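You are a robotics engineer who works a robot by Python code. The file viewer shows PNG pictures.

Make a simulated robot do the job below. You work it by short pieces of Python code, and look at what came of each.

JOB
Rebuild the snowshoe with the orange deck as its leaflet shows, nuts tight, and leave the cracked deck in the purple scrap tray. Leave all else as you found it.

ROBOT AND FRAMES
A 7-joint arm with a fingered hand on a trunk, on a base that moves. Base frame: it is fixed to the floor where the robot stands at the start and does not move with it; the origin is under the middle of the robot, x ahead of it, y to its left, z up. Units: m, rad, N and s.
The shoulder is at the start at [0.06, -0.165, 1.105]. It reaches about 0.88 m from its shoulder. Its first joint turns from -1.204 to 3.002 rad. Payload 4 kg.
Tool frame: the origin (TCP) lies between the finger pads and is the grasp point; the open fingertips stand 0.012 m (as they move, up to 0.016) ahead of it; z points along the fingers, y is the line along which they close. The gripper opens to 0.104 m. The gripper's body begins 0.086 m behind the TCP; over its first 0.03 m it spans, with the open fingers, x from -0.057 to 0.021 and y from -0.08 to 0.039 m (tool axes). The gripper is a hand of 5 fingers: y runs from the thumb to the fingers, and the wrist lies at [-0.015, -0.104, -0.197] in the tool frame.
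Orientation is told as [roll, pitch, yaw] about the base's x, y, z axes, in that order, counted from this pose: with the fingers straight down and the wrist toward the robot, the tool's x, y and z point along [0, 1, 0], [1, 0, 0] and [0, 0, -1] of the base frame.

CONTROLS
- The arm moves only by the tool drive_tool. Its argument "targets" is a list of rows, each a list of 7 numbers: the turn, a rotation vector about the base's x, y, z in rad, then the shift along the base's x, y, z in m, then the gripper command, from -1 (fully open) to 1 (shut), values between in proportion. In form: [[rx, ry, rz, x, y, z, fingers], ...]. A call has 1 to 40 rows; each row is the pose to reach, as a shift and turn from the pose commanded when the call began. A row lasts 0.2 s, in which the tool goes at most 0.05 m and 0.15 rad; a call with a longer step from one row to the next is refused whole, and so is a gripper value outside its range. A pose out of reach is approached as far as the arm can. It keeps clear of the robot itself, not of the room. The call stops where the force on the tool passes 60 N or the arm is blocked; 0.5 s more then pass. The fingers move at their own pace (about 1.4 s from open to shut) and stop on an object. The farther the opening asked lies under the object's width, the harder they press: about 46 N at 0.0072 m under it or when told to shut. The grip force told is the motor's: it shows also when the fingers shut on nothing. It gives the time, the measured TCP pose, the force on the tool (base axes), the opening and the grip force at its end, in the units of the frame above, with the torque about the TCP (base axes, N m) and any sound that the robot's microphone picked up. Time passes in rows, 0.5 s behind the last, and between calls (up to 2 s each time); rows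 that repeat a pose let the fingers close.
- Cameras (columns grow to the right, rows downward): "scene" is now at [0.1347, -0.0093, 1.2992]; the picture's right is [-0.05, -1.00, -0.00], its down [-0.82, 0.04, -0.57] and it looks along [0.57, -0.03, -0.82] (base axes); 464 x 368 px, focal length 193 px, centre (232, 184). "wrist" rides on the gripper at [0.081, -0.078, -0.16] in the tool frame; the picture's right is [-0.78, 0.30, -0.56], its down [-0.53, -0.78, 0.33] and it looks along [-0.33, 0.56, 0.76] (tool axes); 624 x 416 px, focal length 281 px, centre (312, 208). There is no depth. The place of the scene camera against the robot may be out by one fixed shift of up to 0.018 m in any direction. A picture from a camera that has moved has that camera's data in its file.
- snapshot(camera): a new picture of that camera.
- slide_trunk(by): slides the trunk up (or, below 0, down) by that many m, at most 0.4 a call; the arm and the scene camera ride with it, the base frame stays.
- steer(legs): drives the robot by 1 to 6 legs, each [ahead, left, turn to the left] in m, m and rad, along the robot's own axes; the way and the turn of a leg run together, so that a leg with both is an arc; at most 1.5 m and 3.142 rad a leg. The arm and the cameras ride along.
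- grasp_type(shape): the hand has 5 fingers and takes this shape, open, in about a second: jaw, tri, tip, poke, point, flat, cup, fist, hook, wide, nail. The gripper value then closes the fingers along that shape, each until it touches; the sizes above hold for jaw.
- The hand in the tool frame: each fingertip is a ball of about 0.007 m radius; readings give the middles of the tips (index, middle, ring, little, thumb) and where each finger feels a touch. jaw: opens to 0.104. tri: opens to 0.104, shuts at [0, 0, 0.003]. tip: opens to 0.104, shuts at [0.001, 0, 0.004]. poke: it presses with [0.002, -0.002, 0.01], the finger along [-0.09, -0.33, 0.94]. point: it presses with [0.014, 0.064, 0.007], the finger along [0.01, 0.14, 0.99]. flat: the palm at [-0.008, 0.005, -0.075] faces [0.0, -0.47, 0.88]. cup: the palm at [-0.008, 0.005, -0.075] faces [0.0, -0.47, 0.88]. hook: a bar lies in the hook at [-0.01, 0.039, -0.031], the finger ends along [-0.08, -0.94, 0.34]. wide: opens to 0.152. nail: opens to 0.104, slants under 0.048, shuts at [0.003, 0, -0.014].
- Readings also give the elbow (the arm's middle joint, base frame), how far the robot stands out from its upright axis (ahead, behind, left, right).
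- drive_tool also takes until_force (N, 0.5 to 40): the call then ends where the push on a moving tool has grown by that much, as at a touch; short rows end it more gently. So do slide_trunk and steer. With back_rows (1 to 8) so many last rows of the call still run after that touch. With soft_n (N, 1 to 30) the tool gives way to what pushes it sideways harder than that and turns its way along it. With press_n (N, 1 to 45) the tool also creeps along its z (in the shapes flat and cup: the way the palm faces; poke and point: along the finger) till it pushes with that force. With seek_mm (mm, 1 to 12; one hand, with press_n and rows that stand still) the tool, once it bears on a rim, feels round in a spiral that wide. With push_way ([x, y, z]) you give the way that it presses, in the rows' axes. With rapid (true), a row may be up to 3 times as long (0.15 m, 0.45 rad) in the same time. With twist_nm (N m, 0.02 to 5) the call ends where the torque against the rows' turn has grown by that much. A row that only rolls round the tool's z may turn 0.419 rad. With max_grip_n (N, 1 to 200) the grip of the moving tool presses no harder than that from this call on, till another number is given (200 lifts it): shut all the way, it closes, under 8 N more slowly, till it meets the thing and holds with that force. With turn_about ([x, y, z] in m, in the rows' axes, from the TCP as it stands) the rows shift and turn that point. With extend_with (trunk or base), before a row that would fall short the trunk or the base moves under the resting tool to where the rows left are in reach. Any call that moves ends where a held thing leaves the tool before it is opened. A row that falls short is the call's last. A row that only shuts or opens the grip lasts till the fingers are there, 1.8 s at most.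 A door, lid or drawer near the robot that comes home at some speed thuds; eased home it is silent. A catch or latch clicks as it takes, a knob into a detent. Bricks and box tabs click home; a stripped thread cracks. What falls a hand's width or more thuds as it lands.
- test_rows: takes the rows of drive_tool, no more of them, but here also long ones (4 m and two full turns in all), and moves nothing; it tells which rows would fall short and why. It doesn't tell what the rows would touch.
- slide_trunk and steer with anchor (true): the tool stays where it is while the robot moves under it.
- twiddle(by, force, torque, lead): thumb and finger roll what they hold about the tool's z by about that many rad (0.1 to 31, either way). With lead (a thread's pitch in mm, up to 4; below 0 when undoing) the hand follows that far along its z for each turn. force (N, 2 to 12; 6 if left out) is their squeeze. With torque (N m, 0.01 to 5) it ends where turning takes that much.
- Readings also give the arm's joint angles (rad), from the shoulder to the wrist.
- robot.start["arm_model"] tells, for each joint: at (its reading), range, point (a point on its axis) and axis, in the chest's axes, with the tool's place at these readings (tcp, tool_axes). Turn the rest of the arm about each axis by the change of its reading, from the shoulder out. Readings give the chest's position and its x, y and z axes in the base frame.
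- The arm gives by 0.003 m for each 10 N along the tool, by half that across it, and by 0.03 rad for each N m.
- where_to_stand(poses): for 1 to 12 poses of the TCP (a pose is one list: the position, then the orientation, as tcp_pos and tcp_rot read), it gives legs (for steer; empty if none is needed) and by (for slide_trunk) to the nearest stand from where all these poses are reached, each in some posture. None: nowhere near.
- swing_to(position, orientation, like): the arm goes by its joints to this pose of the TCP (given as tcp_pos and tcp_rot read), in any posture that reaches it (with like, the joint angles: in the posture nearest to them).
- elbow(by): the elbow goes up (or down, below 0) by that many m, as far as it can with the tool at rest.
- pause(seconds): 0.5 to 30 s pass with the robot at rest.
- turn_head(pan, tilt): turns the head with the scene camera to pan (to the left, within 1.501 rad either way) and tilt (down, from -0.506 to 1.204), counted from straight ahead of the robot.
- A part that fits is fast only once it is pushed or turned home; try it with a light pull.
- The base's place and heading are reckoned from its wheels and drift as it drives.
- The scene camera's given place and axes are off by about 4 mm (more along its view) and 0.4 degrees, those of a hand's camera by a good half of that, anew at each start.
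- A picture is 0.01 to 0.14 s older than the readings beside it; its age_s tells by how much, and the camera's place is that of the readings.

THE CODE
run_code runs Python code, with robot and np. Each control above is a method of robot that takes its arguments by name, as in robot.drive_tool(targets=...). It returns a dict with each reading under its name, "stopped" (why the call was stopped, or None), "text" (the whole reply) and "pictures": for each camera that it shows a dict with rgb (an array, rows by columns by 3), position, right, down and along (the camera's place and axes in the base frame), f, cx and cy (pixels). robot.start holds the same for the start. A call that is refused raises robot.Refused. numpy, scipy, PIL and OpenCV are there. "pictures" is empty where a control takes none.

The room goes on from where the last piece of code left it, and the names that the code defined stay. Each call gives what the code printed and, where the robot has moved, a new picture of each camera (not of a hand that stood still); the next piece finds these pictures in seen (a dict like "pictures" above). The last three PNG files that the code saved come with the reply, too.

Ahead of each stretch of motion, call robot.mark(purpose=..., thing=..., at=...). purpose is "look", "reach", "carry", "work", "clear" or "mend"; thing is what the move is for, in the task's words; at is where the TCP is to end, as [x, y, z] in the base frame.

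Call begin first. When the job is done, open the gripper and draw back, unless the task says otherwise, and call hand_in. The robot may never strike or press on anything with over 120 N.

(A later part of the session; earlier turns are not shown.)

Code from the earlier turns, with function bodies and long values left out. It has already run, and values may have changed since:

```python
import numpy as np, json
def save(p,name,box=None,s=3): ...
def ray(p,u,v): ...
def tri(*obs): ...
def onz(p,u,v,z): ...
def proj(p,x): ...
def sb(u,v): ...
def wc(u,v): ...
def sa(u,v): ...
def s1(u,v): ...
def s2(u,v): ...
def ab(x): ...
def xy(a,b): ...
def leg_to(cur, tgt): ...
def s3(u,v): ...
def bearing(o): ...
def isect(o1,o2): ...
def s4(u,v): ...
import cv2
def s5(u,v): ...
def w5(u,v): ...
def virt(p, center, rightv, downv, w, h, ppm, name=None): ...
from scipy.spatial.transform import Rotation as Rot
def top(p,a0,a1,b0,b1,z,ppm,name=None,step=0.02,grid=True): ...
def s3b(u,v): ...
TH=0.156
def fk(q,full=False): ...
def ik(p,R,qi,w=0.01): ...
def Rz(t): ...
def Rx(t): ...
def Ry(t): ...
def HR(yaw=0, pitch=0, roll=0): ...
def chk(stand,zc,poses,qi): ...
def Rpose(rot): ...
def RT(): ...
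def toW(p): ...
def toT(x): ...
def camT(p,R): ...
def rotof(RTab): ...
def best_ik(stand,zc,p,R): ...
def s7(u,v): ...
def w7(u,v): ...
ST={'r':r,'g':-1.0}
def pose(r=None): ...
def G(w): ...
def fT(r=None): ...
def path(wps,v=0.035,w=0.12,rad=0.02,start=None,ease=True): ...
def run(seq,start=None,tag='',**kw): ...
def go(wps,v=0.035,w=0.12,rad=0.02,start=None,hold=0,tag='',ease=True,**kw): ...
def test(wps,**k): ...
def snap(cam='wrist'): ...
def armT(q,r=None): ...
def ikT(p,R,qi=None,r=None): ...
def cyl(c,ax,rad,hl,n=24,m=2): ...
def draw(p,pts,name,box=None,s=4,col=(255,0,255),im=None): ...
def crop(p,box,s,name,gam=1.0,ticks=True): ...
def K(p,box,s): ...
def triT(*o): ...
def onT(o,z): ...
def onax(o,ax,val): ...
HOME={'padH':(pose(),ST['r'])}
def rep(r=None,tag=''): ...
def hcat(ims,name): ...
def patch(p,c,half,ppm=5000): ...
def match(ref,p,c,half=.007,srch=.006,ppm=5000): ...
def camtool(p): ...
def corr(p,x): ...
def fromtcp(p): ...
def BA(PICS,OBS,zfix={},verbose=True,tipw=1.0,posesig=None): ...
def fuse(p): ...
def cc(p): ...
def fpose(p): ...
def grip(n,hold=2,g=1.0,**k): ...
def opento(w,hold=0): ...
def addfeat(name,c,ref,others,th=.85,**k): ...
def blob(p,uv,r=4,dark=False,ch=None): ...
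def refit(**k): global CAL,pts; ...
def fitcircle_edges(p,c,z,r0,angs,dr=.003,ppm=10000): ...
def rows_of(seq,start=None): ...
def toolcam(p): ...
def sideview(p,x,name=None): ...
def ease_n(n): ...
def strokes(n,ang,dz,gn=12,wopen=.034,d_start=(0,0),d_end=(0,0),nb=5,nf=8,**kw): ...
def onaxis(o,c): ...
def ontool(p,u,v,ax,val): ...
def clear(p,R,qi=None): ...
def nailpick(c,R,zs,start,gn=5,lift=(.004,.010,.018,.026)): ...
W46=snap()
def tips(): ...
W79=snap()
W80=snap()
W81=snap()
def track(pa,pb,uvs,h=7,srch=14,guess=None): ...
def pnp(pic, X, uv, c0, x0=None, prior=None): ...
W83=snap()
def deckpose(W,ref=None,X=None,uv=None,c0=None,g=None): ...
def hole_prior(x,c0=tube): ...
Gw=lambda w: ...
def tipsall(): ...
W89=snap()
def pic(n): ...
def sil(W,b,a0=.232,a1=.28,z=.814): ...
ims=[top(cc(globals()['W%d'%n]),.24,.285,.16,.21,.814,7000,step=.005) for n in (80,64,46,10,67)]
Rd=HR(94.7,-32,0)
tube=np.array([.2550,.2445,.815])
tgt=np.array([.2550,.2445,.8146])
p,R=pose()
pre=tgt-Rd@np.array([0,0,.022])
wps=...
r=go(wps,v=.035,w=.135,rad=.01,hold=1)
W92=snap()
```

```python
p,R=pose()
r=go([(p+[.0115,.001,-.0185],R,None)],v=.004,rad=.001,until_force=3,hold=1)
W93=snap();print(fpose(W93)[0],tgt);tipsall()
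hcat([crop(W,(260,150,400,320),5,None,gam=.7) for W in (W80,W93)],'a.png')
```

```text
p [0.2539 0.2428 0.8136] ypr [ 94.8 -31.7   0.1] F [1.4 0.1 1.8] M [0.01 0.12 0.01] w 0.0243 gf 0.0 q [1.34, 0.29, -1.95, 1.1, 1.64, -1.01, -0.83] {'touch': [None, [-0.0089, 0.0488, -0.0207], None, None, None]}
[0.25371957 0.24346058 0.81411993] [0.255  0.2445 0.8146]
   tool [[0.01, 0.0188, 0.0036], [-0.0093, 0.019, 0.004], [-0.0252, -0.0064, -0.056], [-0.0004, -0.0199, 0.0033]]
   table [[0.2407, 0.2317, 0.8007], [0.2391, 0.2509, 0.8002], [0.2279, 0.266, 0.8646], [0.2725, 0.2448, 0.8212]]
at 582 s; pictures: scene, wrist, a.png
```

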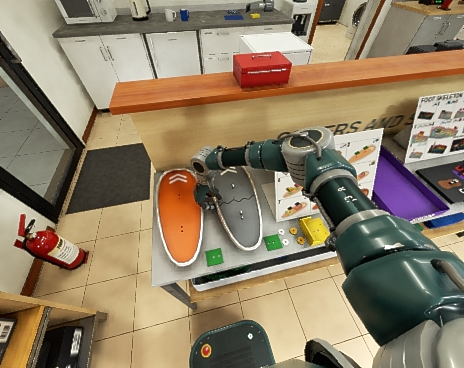

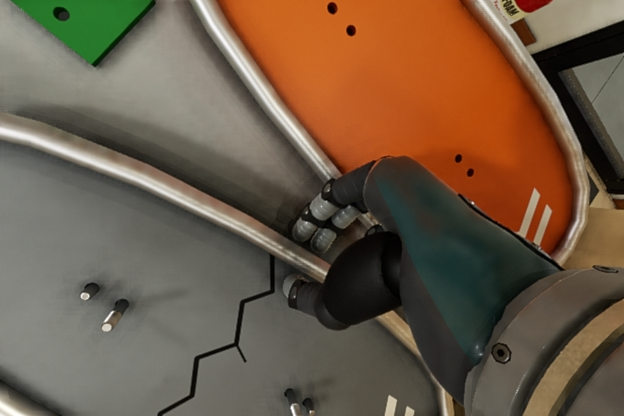

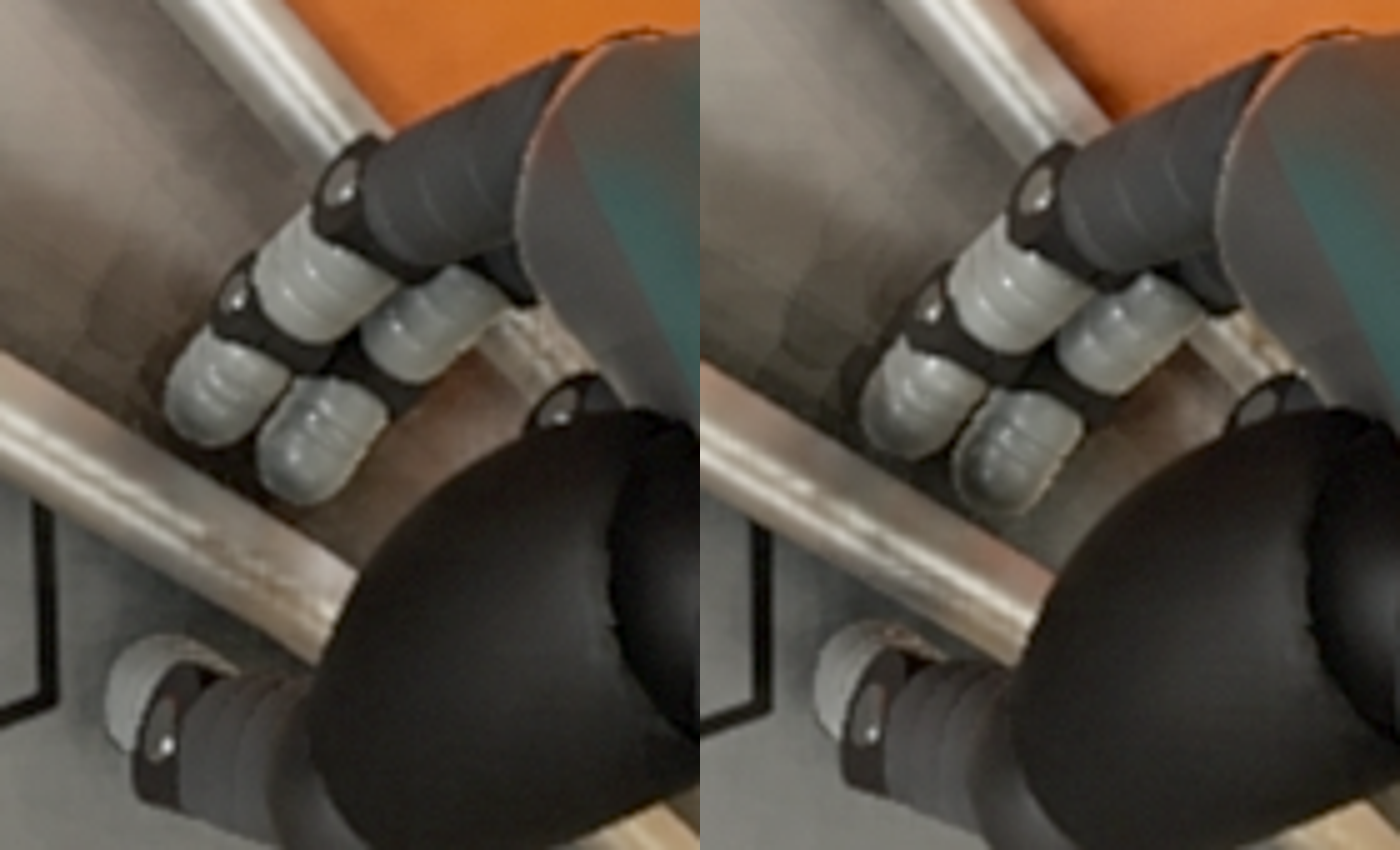

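```python
p,R=pose()
r=run([(p+[.001,0,0],R,1.)]*4,max_grip_n=45);tipsall()
W94=snap();print(fpose(W94)[0]);HOME['deck']=(pose(),ST['r'])
hcat([crop(W,(260,150,400,320),5,None,gam=.7) for W in (W81,W94)],'a.png')
hcat([top(cc(W),.08,.15,.13,.2,.8046,7000,step=.01) for W in (W92,W93,W94)],'b.png')
```

```text
p [0.2547 0.2435 0.816 ] ypr [ 94.8 -31.7   0.1] F [-0.   0.4 -0.2] M [-0.02  0.09 -0.03] w 0.0065 gf 44.5 q [1.35, 0.29, -1.95, 1.11, 1.64, -1.01, -0.82] {'mean force': [-0.29, 0.03, 0.22], 'touch': [[0.009, 0.0075, 0.0017], [-0.0086, 0.0073, 0.0022], None, None, [0.0005, -0.006, 0.0008]]}
   tool [[0.0096, 0.0112, 0.0027], [-0.0095, 0.0109, 0.0035], [-0.0254, -0.0077, -0.0636], [0.0003, -0.0116, 0.0021]]
   table [[0.2474, 0.2332, 0.8078], [0.2465, 0.2523, 0.8073], [0.2259, 0.2666, 0.8741], [0.2657, 0.2441, 0.8203]]
[0.25524801 0.2435901  0.81571875]
at 584 s; pictures: scene, wrist, a.png, b.png
```

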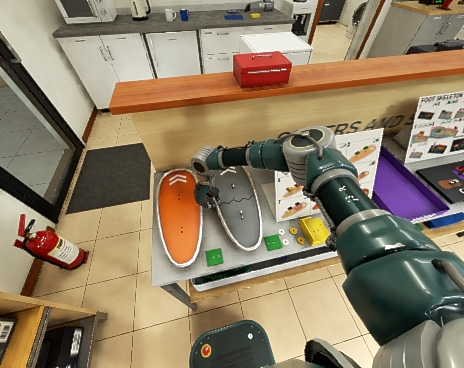

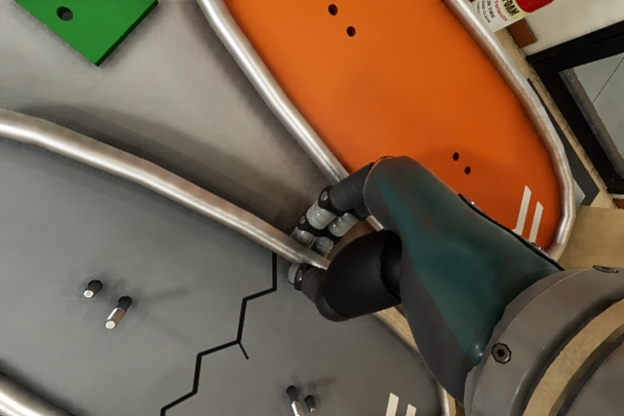

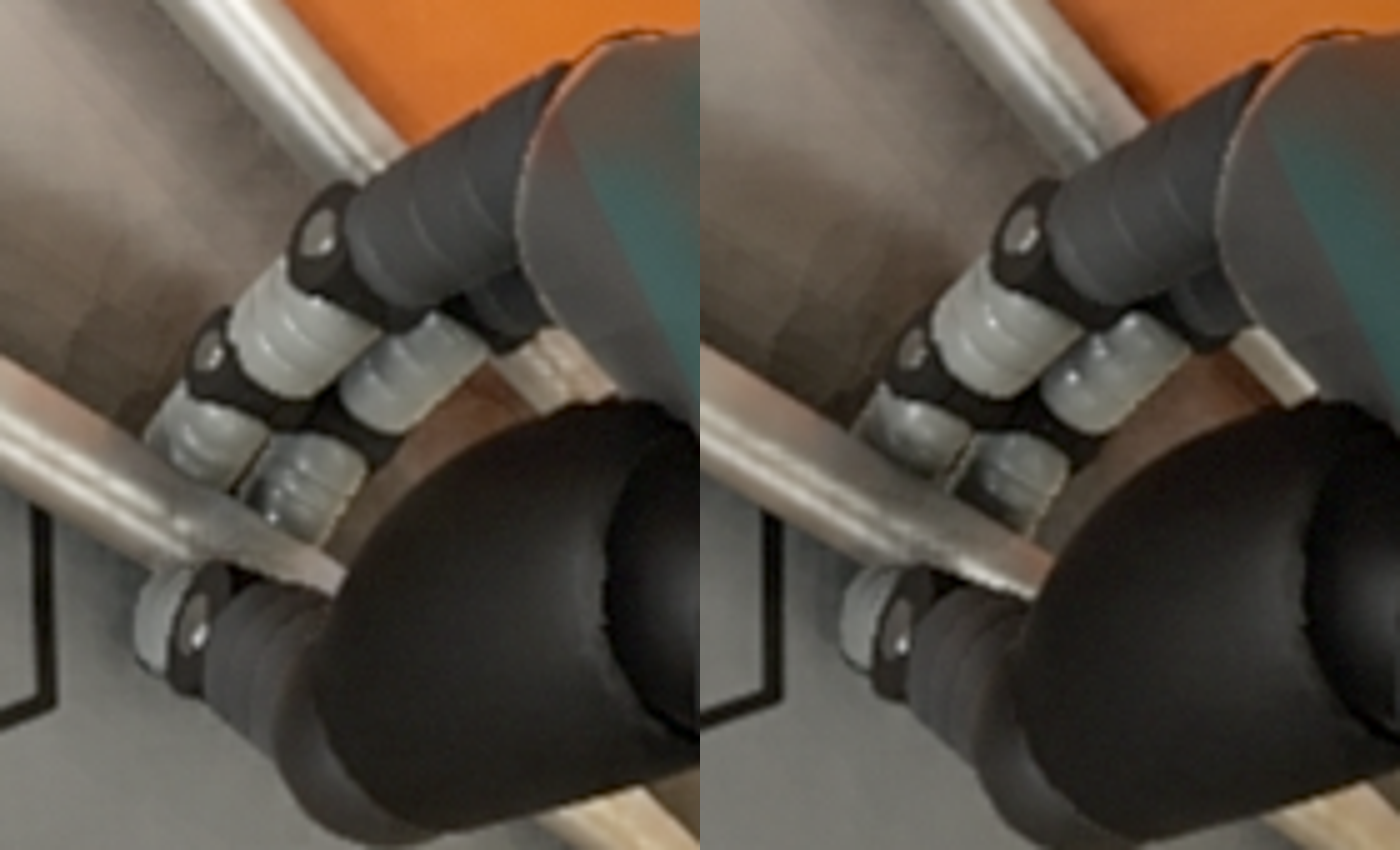

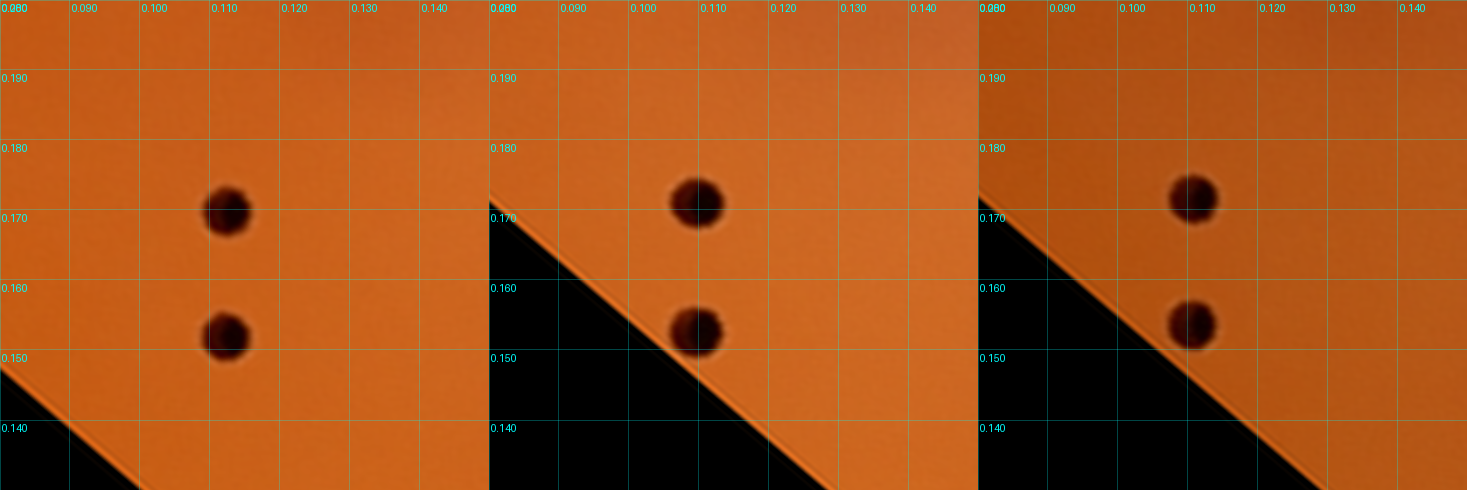

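```python
robot.mark(purpose='carry',thing='cracked deck',at=toW([.94,.245,.81]).tolist())
uvB=[(273,291.5),(242,302.5),(237,341),(198,355),(194,392),(246.5,358)]
XB=np.array([onT((cc(W94),*w),.8125) for w in uvB])
def holes(W,g,r=3.5): return [blob(W,w,r,dark=True) for w in g]
p,R=pose()
r=go([(p+[0,0,.006],Ry(np.radians(-4))@R,None),(p+[0,0,.009],Ry(np.radians(-11))@R,None)],v=.0015,w=.018,rad=.001,hold=4,until_force=6);tipsall()
W95=snap();print(fpose(W95)[0])
x=deckpose(W95,W94,XB,uvB,tube)
hcat([crop(W,(40,150,400,416),2.4,None,gam=.8) for W in (W94,W95)],'a.png')
```

```text
p [0.261  0.2438 0.8241] ypr [ 95.1 -42.7   0.9] F [ 6.6 -0.8 -0.2] M [ 0.04 -0.07 -0.03] w 0.0056 gf 45.1 q [1.38, 0.18, -2.04, 1.04, 1.59, -1.12, -0.72] {'stopped': "stopped in row 14: the force on the tool changed by as much as was asked; the commanded pose now lies on the row's line, as far along as the tool got", 'touch': [[0.0072, 0.0068, -0.0009], [-0.0089, 0.0046, -0.0001], None, None, [-0.0012, -0.0049, -0.0011]]}
   tool [[0.0076, 0.0083, 0.0034], [-0.0081, 0.008, 0.0028], [-0.0253, -0.004, -0.0662], [0.0009, -0.0069, 0.0]]
   table [[0.2578, 0.2359, 0.8161], [0.2564, 0.2515, 0.8165], [0.2171, 0.2664, 0.8751], [0.2661, 0.2434, 0.8288]]
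[0.26094349 0.24421182 0.8239547 ]
deck rot [-19.36 -38.21 -25.45] shift [ 0.005  -0.0007  0.0085] 2.88 3
at 588 s; pictures: scene, wrist, a.png
```

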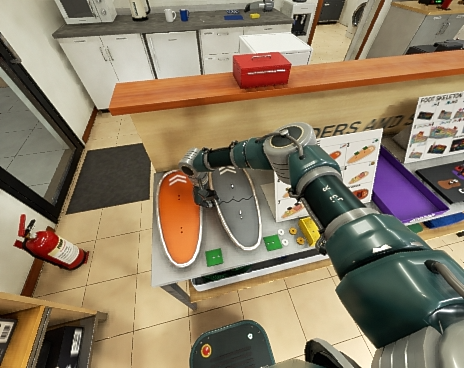

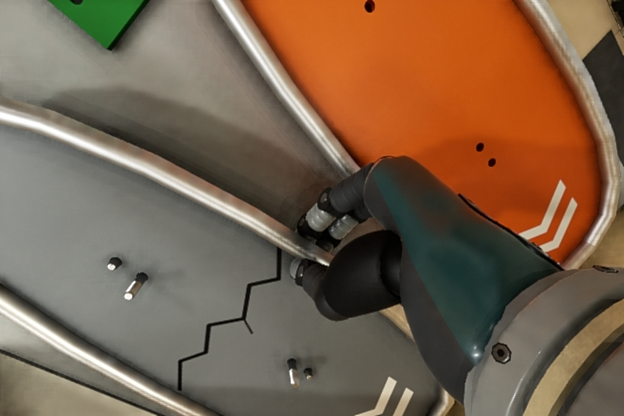

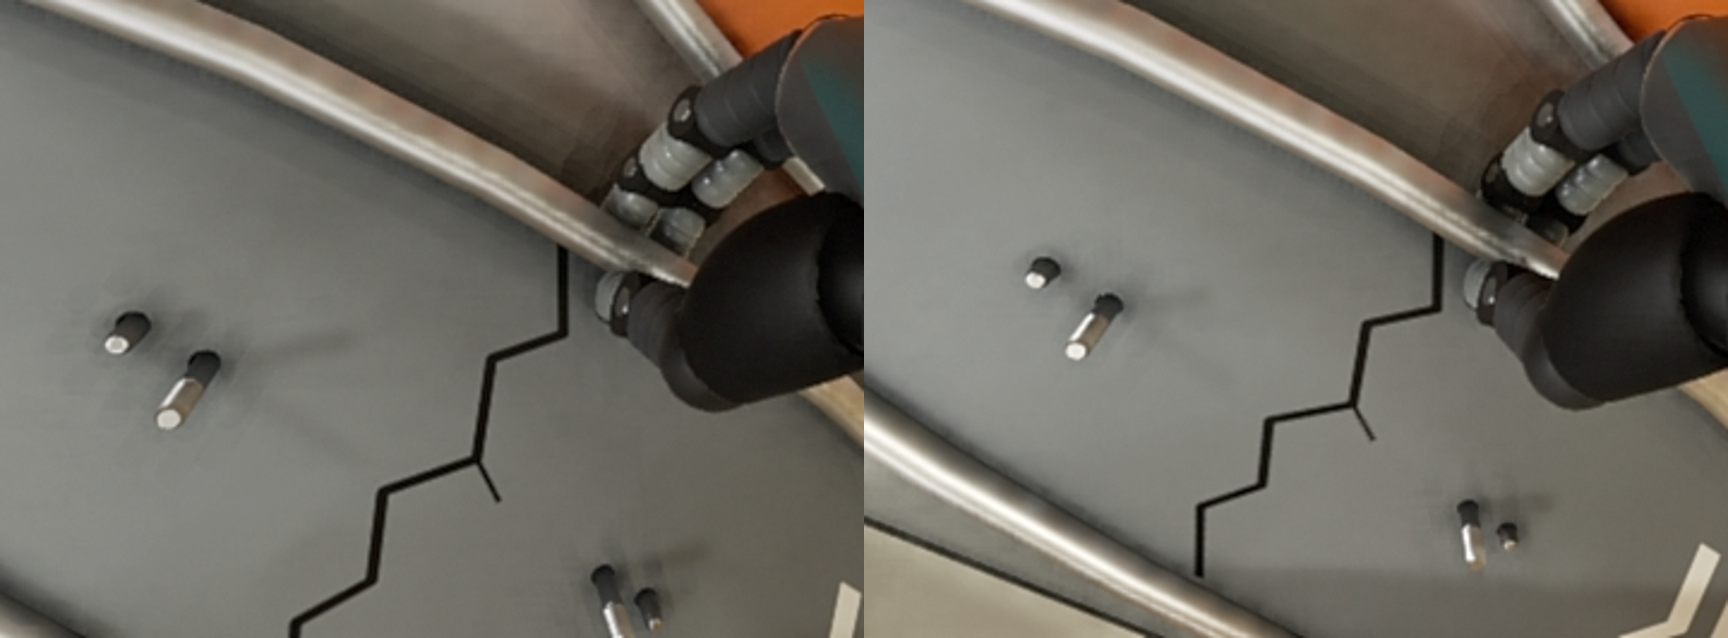

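```python
r0=ST['r']
def rshift(dz=0,da=0,db=0,dh=0):
    r=dict(ST['r']);cp=toT(r['chest position'])+[da,db,dz];r['chest position']=toW(cp).tolist()
    r['chest axes']=(Rz(dh)@np.array(r['chest axes']).T).T.tolist();return r
def chkT(p,R,qi=None,**k):
    r=rshift(**k);q,e=ikT(p,R,qi,r);pts,axs=armT(q,r)
    return dict(err=round(float(e),4),q=q.round(2).tolist(),elbow=pts[3].round(3).tolist(),wrist=pts[5].round(3).tolist())
print(toT(r0['chest position']))
for dz in (0,-.1,-.2):
    for p_,pit in [([.2665,.2438,.834],-68),([.266,.2438,.845],-77),([.266,.2438,.875],-77),([.266,.2438,.875],-88)]:
        print(dz,pit,chkT(p_,HR(95,pit,0),dz=dz))
test([([.2665,.2438,.834],HR(95,-68,0),None),([.266,.2438,.845],HR(95,-77,0),None),([.266,.2438,.875],HR(95,-80,0),None)],v=.01,w=.08,rad=.001)
```

```text
[ 0.20246235 -0.32307944  1.275     ]
0 -68 {'err': 0.0, 'q': [1.33, -0.09, -2.21, 0.79, 1.47, -1.38, -0.63], 'elbow': [0.314, 0.061, 1.182], 'wrist': [0.122, 0.246, 1.005]}
0 -77 {'err': 0.0, 'q': [1.28, -0.19, -2.27, 0.64, 1.44, -1.49, -0.66], 'elbow': [0.281, 0.049, 1.167], 'wrist': [0.097, 0.244, 0.991]}
0 -77 {'err': 0.0, 'q': [1.37, -0.15, -2.26, 0.77, 1.46, -1.52, -0.61], 'elbow': [0.294, 0.061, 1.195], 'wrist': [0.097, 0.244, 1.021]}
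0 -88 {'err': 0.0, 'q': [1.24, -0.29, -2.33, 0.48, 1.38, -1.63, -0.7], 'elbow': [0.249, 0.035, 1.156], 'wrist': [0.072, 0.242, 0.986]}
-0.1 -68 {'err': 0.0, 'q': [1.56, 0.01, -2.16, 1.07, 1.55, -1.5, -0.57], 'elbow': [0.346, 0.076, 1.159], 'wrist': [0.122, 0.246, 1.005]}
-0.1 -77 {'err': 0.0, 'q': [1.54, -0.08, -2.22, 0.98, 1.52, -1.6, -0.57], 'elbow': [0.316, 0.073, 1.151], 'wrist': [0.097, 0.244, 0.991]}
-0.1 -77 {'err': 0.0, 'q': [1.6, -0.06, -2.2, 1.04, 1.55, -1.63, -0.57], 'elbow': [0.323, 0.075, 1.173], 'wrist': [0.097, 0.244, 1.021]}
-0.1 -88 {'err': 0.0, 'q': [1.53, -0.17, -2.28, 0.89, 1.49, -1.74, -0.59], 'elbow': [0.287, 0.068, 1.148], 'wrist': [0.072, 0.242, 0.986]}
-0.2 -68 {'err': 0.0, 'q': [1.74, 0.07, -2.1, 1.2, 1.63, -1.62, -0.58], 'elbow': [0.365, 0.074, 1.123], 'wrist': [0.122, 0.246, 1.005]}
-0.2 -77 {'err': 0.0, 'q': [1.74, -0.02, -2.15, 1.13, 1.6, -1.71, -0.58], 'elbow': [0.336, 0.073, 1.12], 'wrist': [0.097, 0.244, 0.991]}
-0.2 -77 {'err': 0.0, 'q': [1.79, -0.01, -2.13, 1.15, 1.63, -1.74, -0.6], 'elbow': [0.34, 0.071, 1.138], 'wrist': [0.097, 0.244, 1.021]}
-0.2 -88 {'err': 0.0, 'q': [1.75, -0.11, -2.22, 1.06, 1.58, -1.84, -0.61], 'elbow': [0.306, 0.069, 1.121], 'wrist': [0.072, 0.242, 0.986]}
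every row is in reach
fingertips at the last pose, as now bent (base frame): [[0.626, -0.081, 0.866], [0.622, -0.064, 0.866], [0.555, -0.064, 0.89], [0.547, -0.054, 0.892], [0.624, -0.074, 0.881]]
at 588 s; pictures: scene, wrist
```

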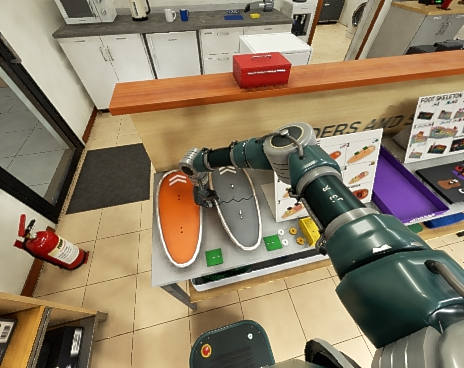

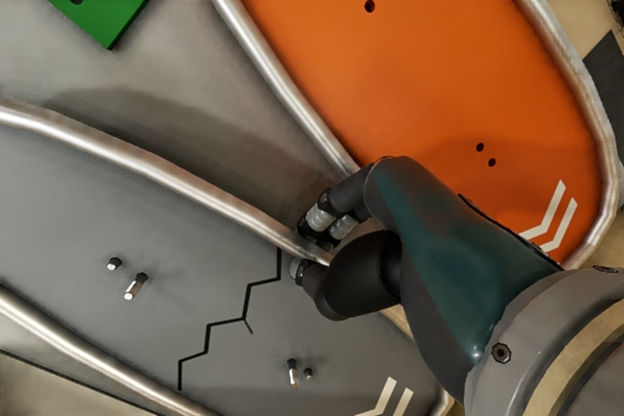

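```python
def rig(x,c0): 
    Rm=Rot.from_rotvec(x[:3]).as_matrix();return lambda X:(np.array(X)-c0)@Rm.T+c0+x[3:],Rm
def rect(c,X,Rm,h,ppm=4000):
    M=Rz(TH)@Rm;im=virt(c,toW(X),M[:,0],-M[:,1],2*h,2*h,ppm);return cv2.cvtColor(im,cv2.COLOR_RGB2GRAY)
def deckfit(W,feats,x,c0,prior=None,hs=(.012,.005,.003),h=.007,thr=.8,quiet=False):
    c=cc(W);x=np.array(x,float)
    for s in hs:
        f,Rm=rig(x,c0);X=[];UV=[]
        for ref,Xi in feats:
            uv=proj(c,toW(f(Xi)))
            if not(6<uv[0]<618 and 6<uv[1]<410): continue
            T=rect(ref,Xi,np.eye(3),h);I=rect(c,f(Xi),Rm,h+s)
            res=cv2.matchTemplate(I,T,cv2.TM_CCOEFF_NORMED);_,mx,_,loc=cv2.minMaxLoc(res)
            if mx<thr: continue
            d=(np.array(loc)-(np.array(res.shape[::-1])-1)/2)/4000
            X.append(Xi);UV.append(proj(c,toW(f(Xi+[d[0],-d[1],0]))))
        x,e=pnp(W,np.array(X),np.array(UV),c0,x0=x,prior=prior)
    if not quiet: print('deck rot',np.degrees(x[:3]).round(2),'shift',x[3:].round(4),'res',round(e,2),'n',len(X))
    return x
c92=cc(W92);c89=cc(W89)
FO=[(c92,onT((c92,*w),.8125)) for w in [(261,293),(231,303),(228,342),(190,355),(187,393),(236,357)]]
FO+=[(c89,onT((c89,*w),.8135)) for w in [(62,209),(83,218),(73,143),(92,154),(13,185),(34,195)]]
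print(np.array([f[1] for f in FO]))
cD=np.array([.3378,.2338,.8128])
def onstuds(x): return np.r_[x[3]/.002,x[4]/.002,x[2]/.02,x[0]/.05]
x95=deckfit(W95,FO,[0,.1,0,0,0,.004],cD,prior=onstuds)
x94=deckfit(W94,FO,[0,0,0,0,0,0],cD,prior=onstuds)
```

```text
[[0.2844 0.2366 0.8125]
 [0.3017 0.2228 0.8125]
 [0.3266 0.2394 0.8125]
 [0.3467 0.2223 0.8125]
 [0.3711 0.238  0.8125]
 [0.3334 0.2518 0.8125]
 [0.3041 0.3918 0.8135]
 [0.3044 0.3813 0.8135]
 [0.3406 0.4122 0.8135]
 [0.3402 0.4011 0.8135]
 [0.3046 0.4158 0.8135]
 [0.3045 0.4059 0.8135]]
deck rot [-0.39  5.78 -0.26] shift [-0.0009  0.0021  0.0026] res 0.32 n 11
deck rot [-0.43 -0.34 -0.15] shift [-0.0007  0.0023 -0.0006] res 0.31 n 10
at 588 s; pictures: none, as the robot has not moved
```

```python
p,R=pose()
r=go([(p+[.0012,0,.001],HR(95,-45,.3),None),(p+[.003,0,.0056],HR(95,-57,0),None)],v=.002,w=.03,rad=.001,hold=4,until_force=10);tipsall()
W96=snap();print(fpose(W96)[0])
x96=deckfit(W96,FO,[0,.15,0,0,0.002,.006],cD,prior=onstuds)
crop(W96,(40,120,440,416),3,'a.png',gam=.8)
```

```text
p [0.2623 0.244  0.8266] ypr [ 95.4 -56.4   0.6] F [ 5.1 -0.5 -4.7] M [-0.02  0.27  0.02] w 0.0056 gf 45.5 q [1.35, 0.05, -2.08, 0.94, 1.46, -1.29, -0.65] {'mean force': [4.9, 0.44, -4.17], 'touch': [[0.0081, 0.005, 0.0008], [-0.0088, 0.0043, 0.0017], None, None, [-0.0002, -0.0031, -0.0059]]}
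   tool [[0.0076, 0.0083, 0.0034], [-0.0081, 0.008, 0.0028], [-0.0253, -0.004, -0.0662], [0.0004, -0.0056, -0.0002]]
   table [[0.2612, 0.2362, 0.8178], [0.2595, 0.2519, 0.8183], [0.2073, 0.2649, 0.8664], [0.2652, 0.2439, 0.8314]]
[0.26205581 0.24394383 0.82648221]
deck rot [-0.38  4.09 -0.24] shift [-0.0013  0.0021  0.0069] res 0.34 n 12
at 591 s; pictures: scene, wrist, a.png
```

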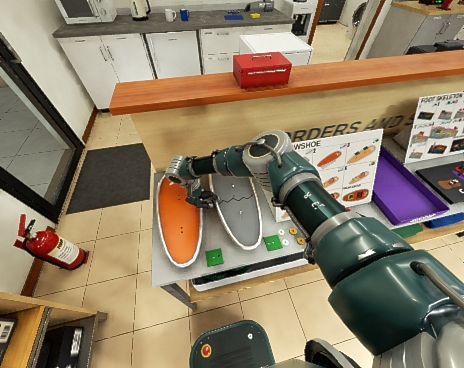

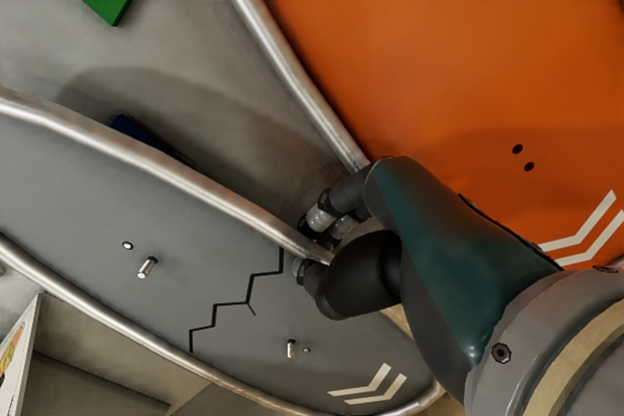

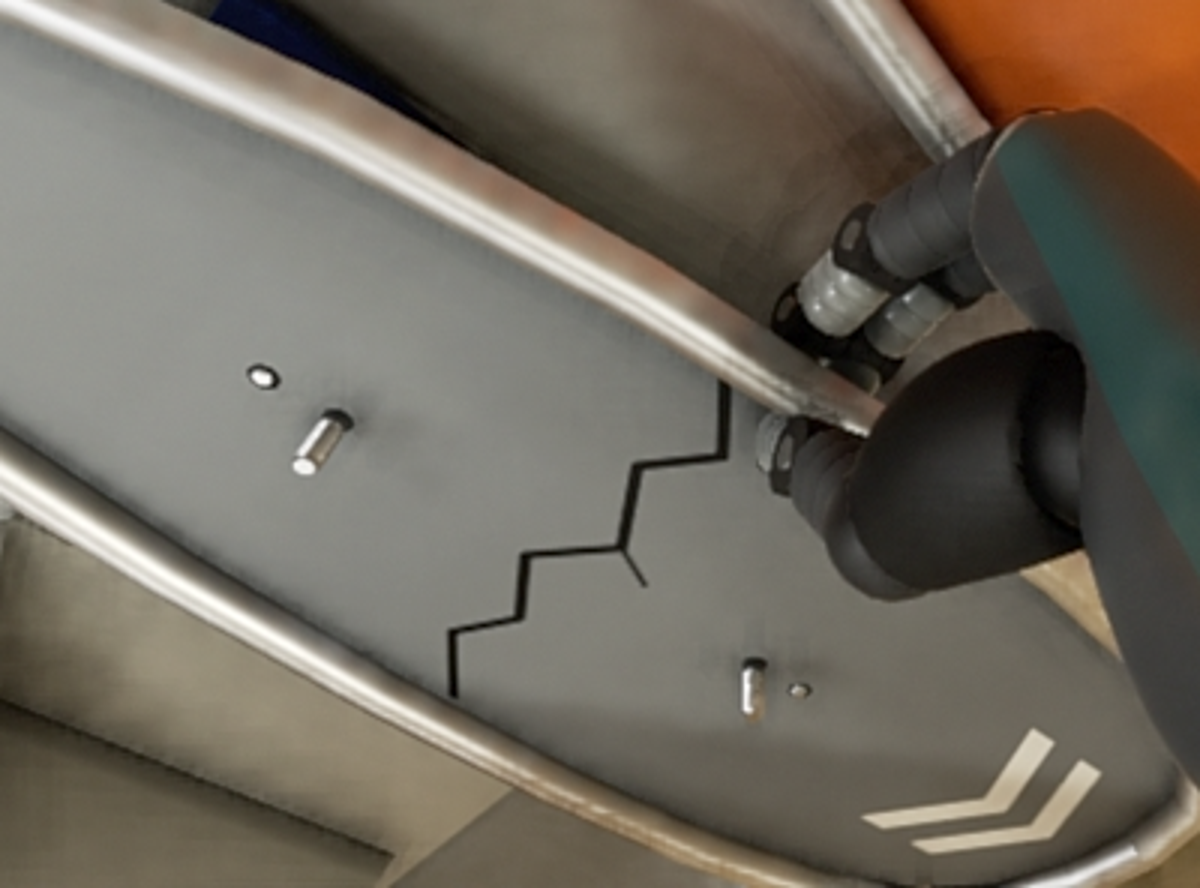

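```python
p,R=pose()
r=go([(p+[.0028,0,.001],R,None),(p+[.003,0,.007],R,None)],v=.002,w=.03,rad=.001,hold=4,until_force=10);tipsall()
W97=snap();print(fpose(W97)[0])
x97=deckfit(W97,FO,[0,.05,0,0,0.002,.014],cD,prior=onstuds)
crop(W97,(40,120,440,416),3,'a.png',gam=.8)
```

```text
p [0.2635 0.243  0.8342] ypr [ 95.5 -56.3   0.5] F [ 1.4 -0.1 -3.3] M [-0.06  0.27 -0.02] w 0.0063 gf 45.3 q [1.36, 0.07, -2.07, 0.97, 1.46, -1.3, -0.64] {'mean force': [1.67, 0.66, -3.26], 'touch': [[0.008, 0.0043, 0.0], [-0.009, 0.0046, 0.0013], None, None, [-0.0011, -0.0043, -0.005]]}
   tool [[0.0078, 0.0071, 0.0024], [-0.0081, 0.008, 0.0028], [-0.0253, -0.004, -0.0662], [-0.0013, -0.0064, 0.0007]]
   table [[0.2622, 0.235, 0.827], [0.2606, 0.2509, 0.826], [0.2085, 0.2636, 0.8741], [0.2675, 0.2447, 0.8391]]
[0.26354719 0.24372833 0.83385279]
deck rot [-1.94  7.08  1.86] shift [-0.0094 -0.002   0.0253] res 1.15 n 10
at 593 s; pictures: scene, wrist, a.png
```

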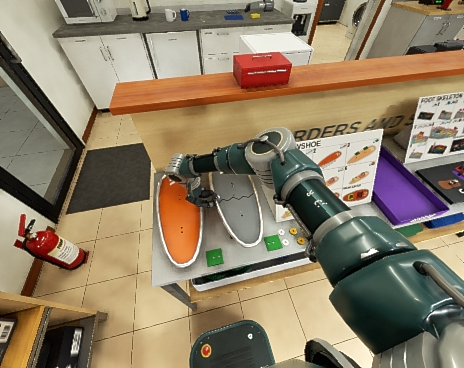

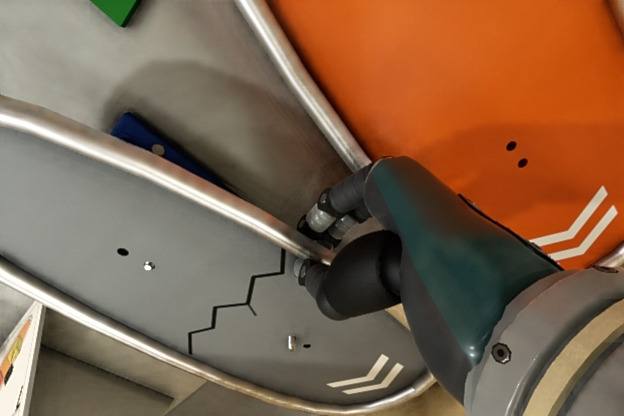

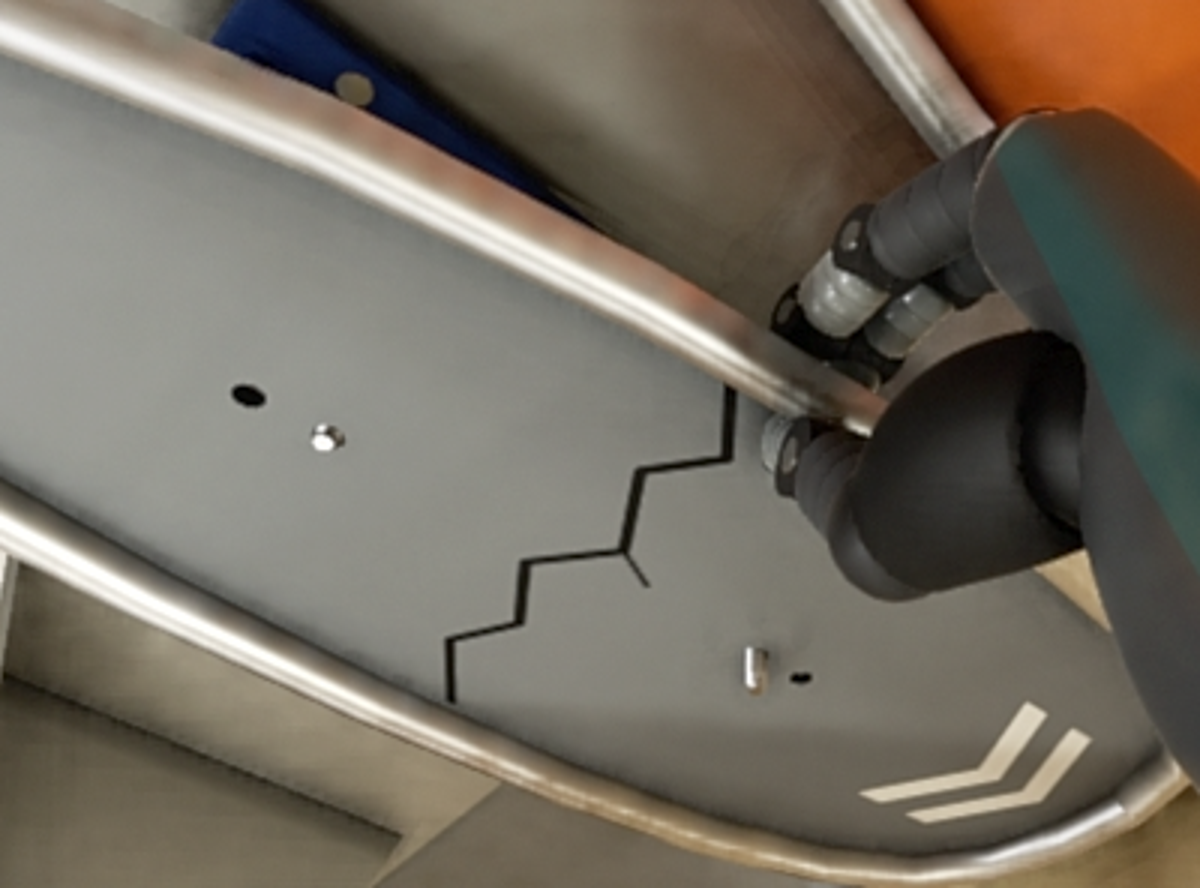

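```python
def onstuds2(x): return np.r_[x[3]/.002,x[4]/.002,x[2]/.02]
x97=deckfit(W97,FO,[-.07,.05,0,0,0.002,.016],cD,prior=onstuds2,hs=(.008,.004,.003))
f,_=rig(x97,cD);print(f([[.3371,.1692,.8125],[.3385,.2983,.8135],[.338,.025,.812],[.338,.46,.814],[.42,.25,.813]]).round(4))
```

```text
deck rot [-4.36  3.56 -0.45] shift [-0.0009  0.0022  0.0164] res 0.33 n 12
[[0.3359 0.1716 0.8339]
 [0.338  0.3004 0.825 ]
 [0.336  0.0277 0.8443]
 [0.3384 0.4616 0.8132]
 [0.4191 0.2513 0.8231]]
at 593 s; pictures: none, as the robot has not moved
```

```python
p,R=pose();R2=Rx(np.radians(4))@Ry(np.radians(-3))@R
r=go([(p+[.0008,0,.005],R2,None),(p+[.0008,0,.014],R2,None),(p+[.0008,0,.026],R2,None)],v=.003,w=.025,rad=.001,hold=3,until_force=6);tipsall()
W98=snap();print(fpose(W98)[0])
def attcp(W,W0,x0,c0,sig=.001):
    # the grasped point of the deck moves with the TCP
    p0,R0_=fpose(W0);p1,R1=fpose(W);f0,Rm0=rig(x0,c0);Xg=Rm0.T@(p0-c0-x0[3:])+c0
    Rm1=R1@R0_.T@Rm0;x1=np.r_[Rot.from_matrix(Rm1).as_rotvec(),p1-c0-Rm1@(Xg-c0)]
    return x1,(lambda x:(rig(x,c0)[0](Xg)-p1)/sig)
xg,pr=attcp(W98,W97,x97,cD);x98=deckfit(W98,FO,xg,cD,prior=pr,hs=(.008,.004,.003))
S98=snap('scene')
crop(W98,(0,0,624,416),2,'a.png',gam=.8);crop(S98,(130,100,464,300),4,'b.png')
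```

```text
p [0.2642 0.2441 0.8626] ypr [ 89.1 -60.3  -7.2] F [ 0.2 -0.3 -3.1] M [-0.01  0.2   0.02] w 0.0063 gf 45.1 q [1.4, 0.09, -2.04, 1.08, 1.35, -1.38, -0.52] {'mean force': [0.22, 0.11, -3.18], 'touch': [[0.0078, 0.0029, 0.0002], [-0.008, 0.004, 0.0013], None, None, [-0.0009, -0.0047, -0.0038]]}
   tool [[0.0086, 0.0059, 0.002], [-0.0088, 0.0076, 0.0029], [-0.0253, -0.004, -0.0662], [-0.0007, -0.0063, 0.0001]]
   table [[0.2639, 0.2358, 0.856], [0.2622, 0.2532, 0.8551], [0.2067, 0.2618, 0.9002], [0.2674, 0.2448, 0.8681]]
[0.26414164 0.24414738 0.86255086]
deck rot [ 0.91  0.69 -1.13] shift [-0.0003  0.0018  0.0482] res 0.26 n 12
at 597 s; pictures: scene, wrist, a.png, b.png
```

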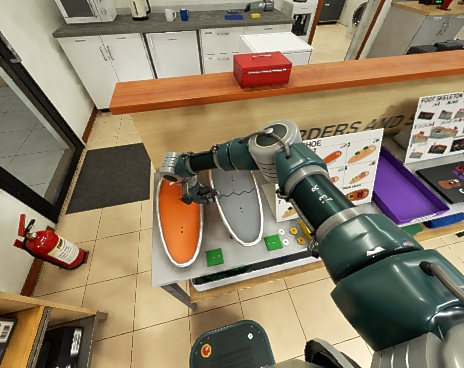

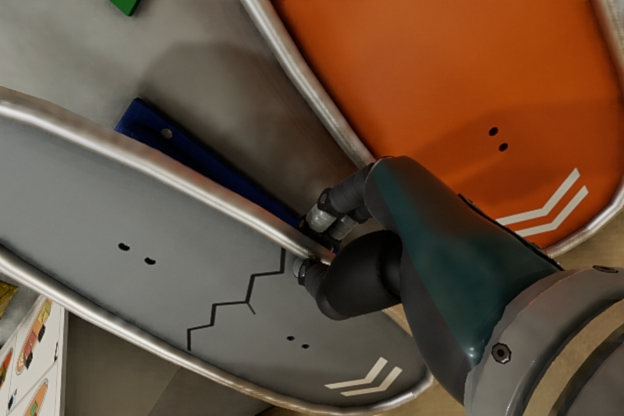

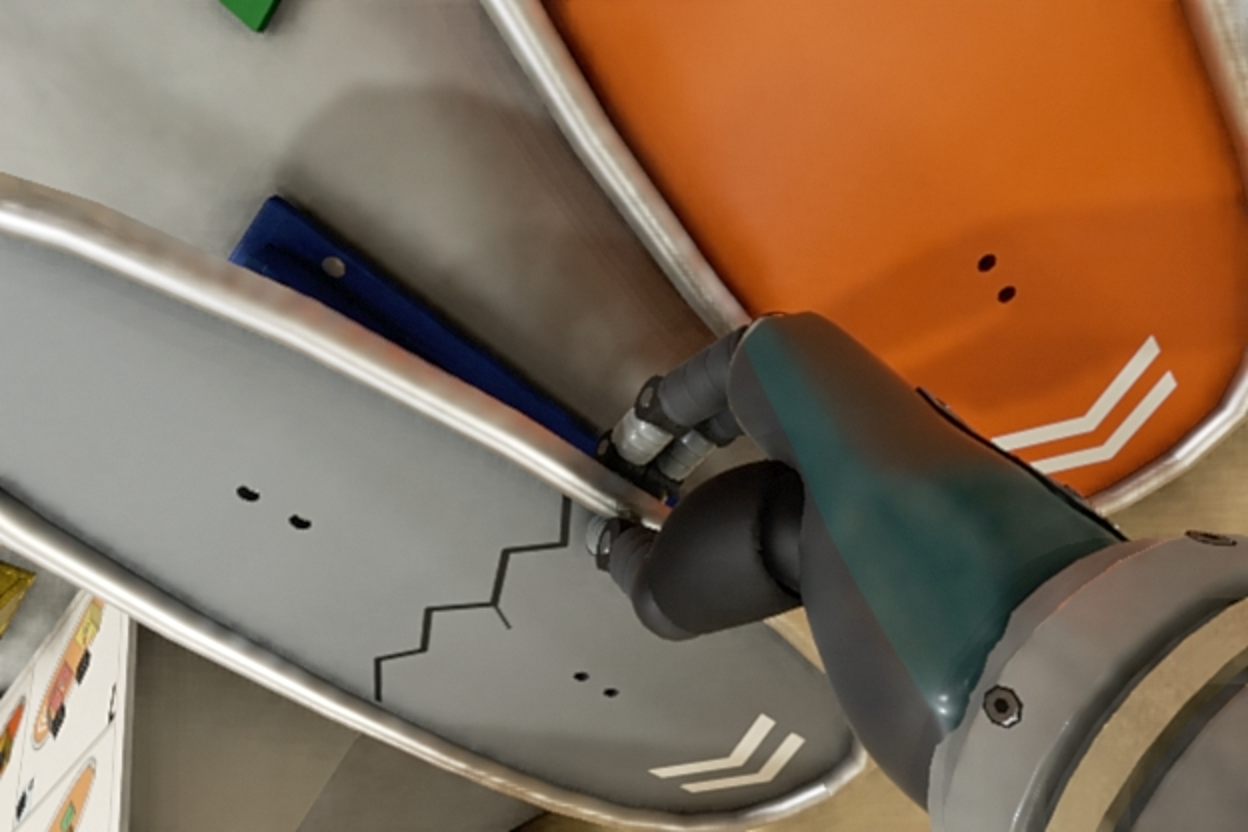

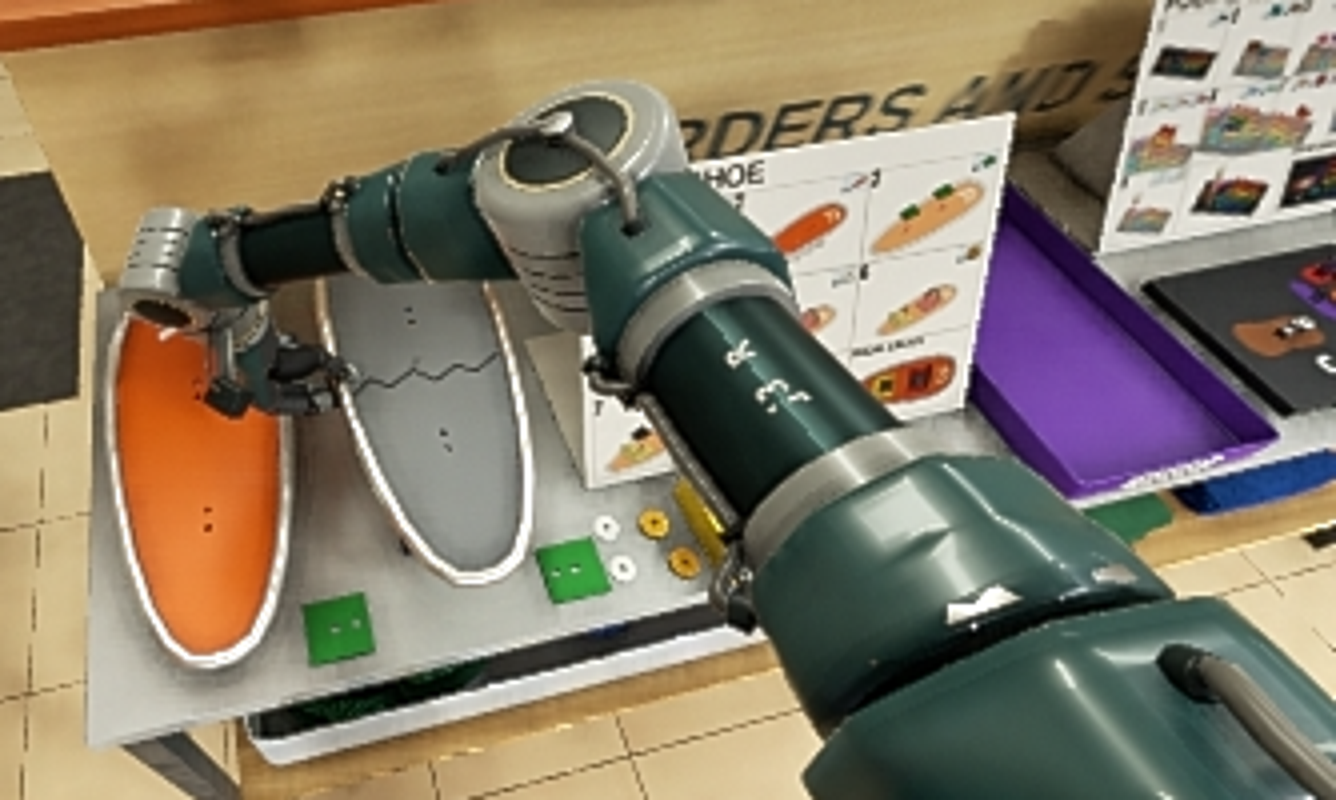

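```python
k=K(S98,(130,100),4)
for nm,uv,z in [('trayFLtop',(1072,497),.823),('trayFRtop',(1278,437),.823),('trayFRbot',(1240,452),.783),('leaf2BL',(1100,252),.783),('blackFL',(1290,417),.79),('blackBL',(1143,280),.79),('leafBR',(963,408),.783),('leafBL',(587,487),.783),('leafTR',(1015,115),1.055)]:
    print(nm,onT(k(*uv),z))
for n in ['S5','S6','S7']:
    P_=pic(n);print(n,proj(P_,toW([1.02,.24,.79])).round())
top(pic('S6'),.8,1.5,-.05,.55,.823,1500,'a.png',step=.05)
crop(pic('S6'),(230,130,400,270),7,'b.png')
```

```text
trayFLtop [ 0.8905 -0.0178  0.823 ]
trayFRtop [ 1.1331 -0.0114  0.823 ]
trayFRbot [ 1.1356 -0.0056  0.783 ]
leaf2BL [1.2172 0.2662 0.783 ]
blackFL [1.2135 0.0139 0.79  ]
blackBL [1.2209 0.2103 0.79  ]
leafBR [0.8973 0.1072 0.783 ]
leafBL [0.4753 0.1152 0.783 ]
leafTR [0.8824 0.2482 1.055 ]
S5 [345. 160.]
S6 [337. 178.]
S7 [374. 174.]
at 597 s; pictures: a.png, b.png
```

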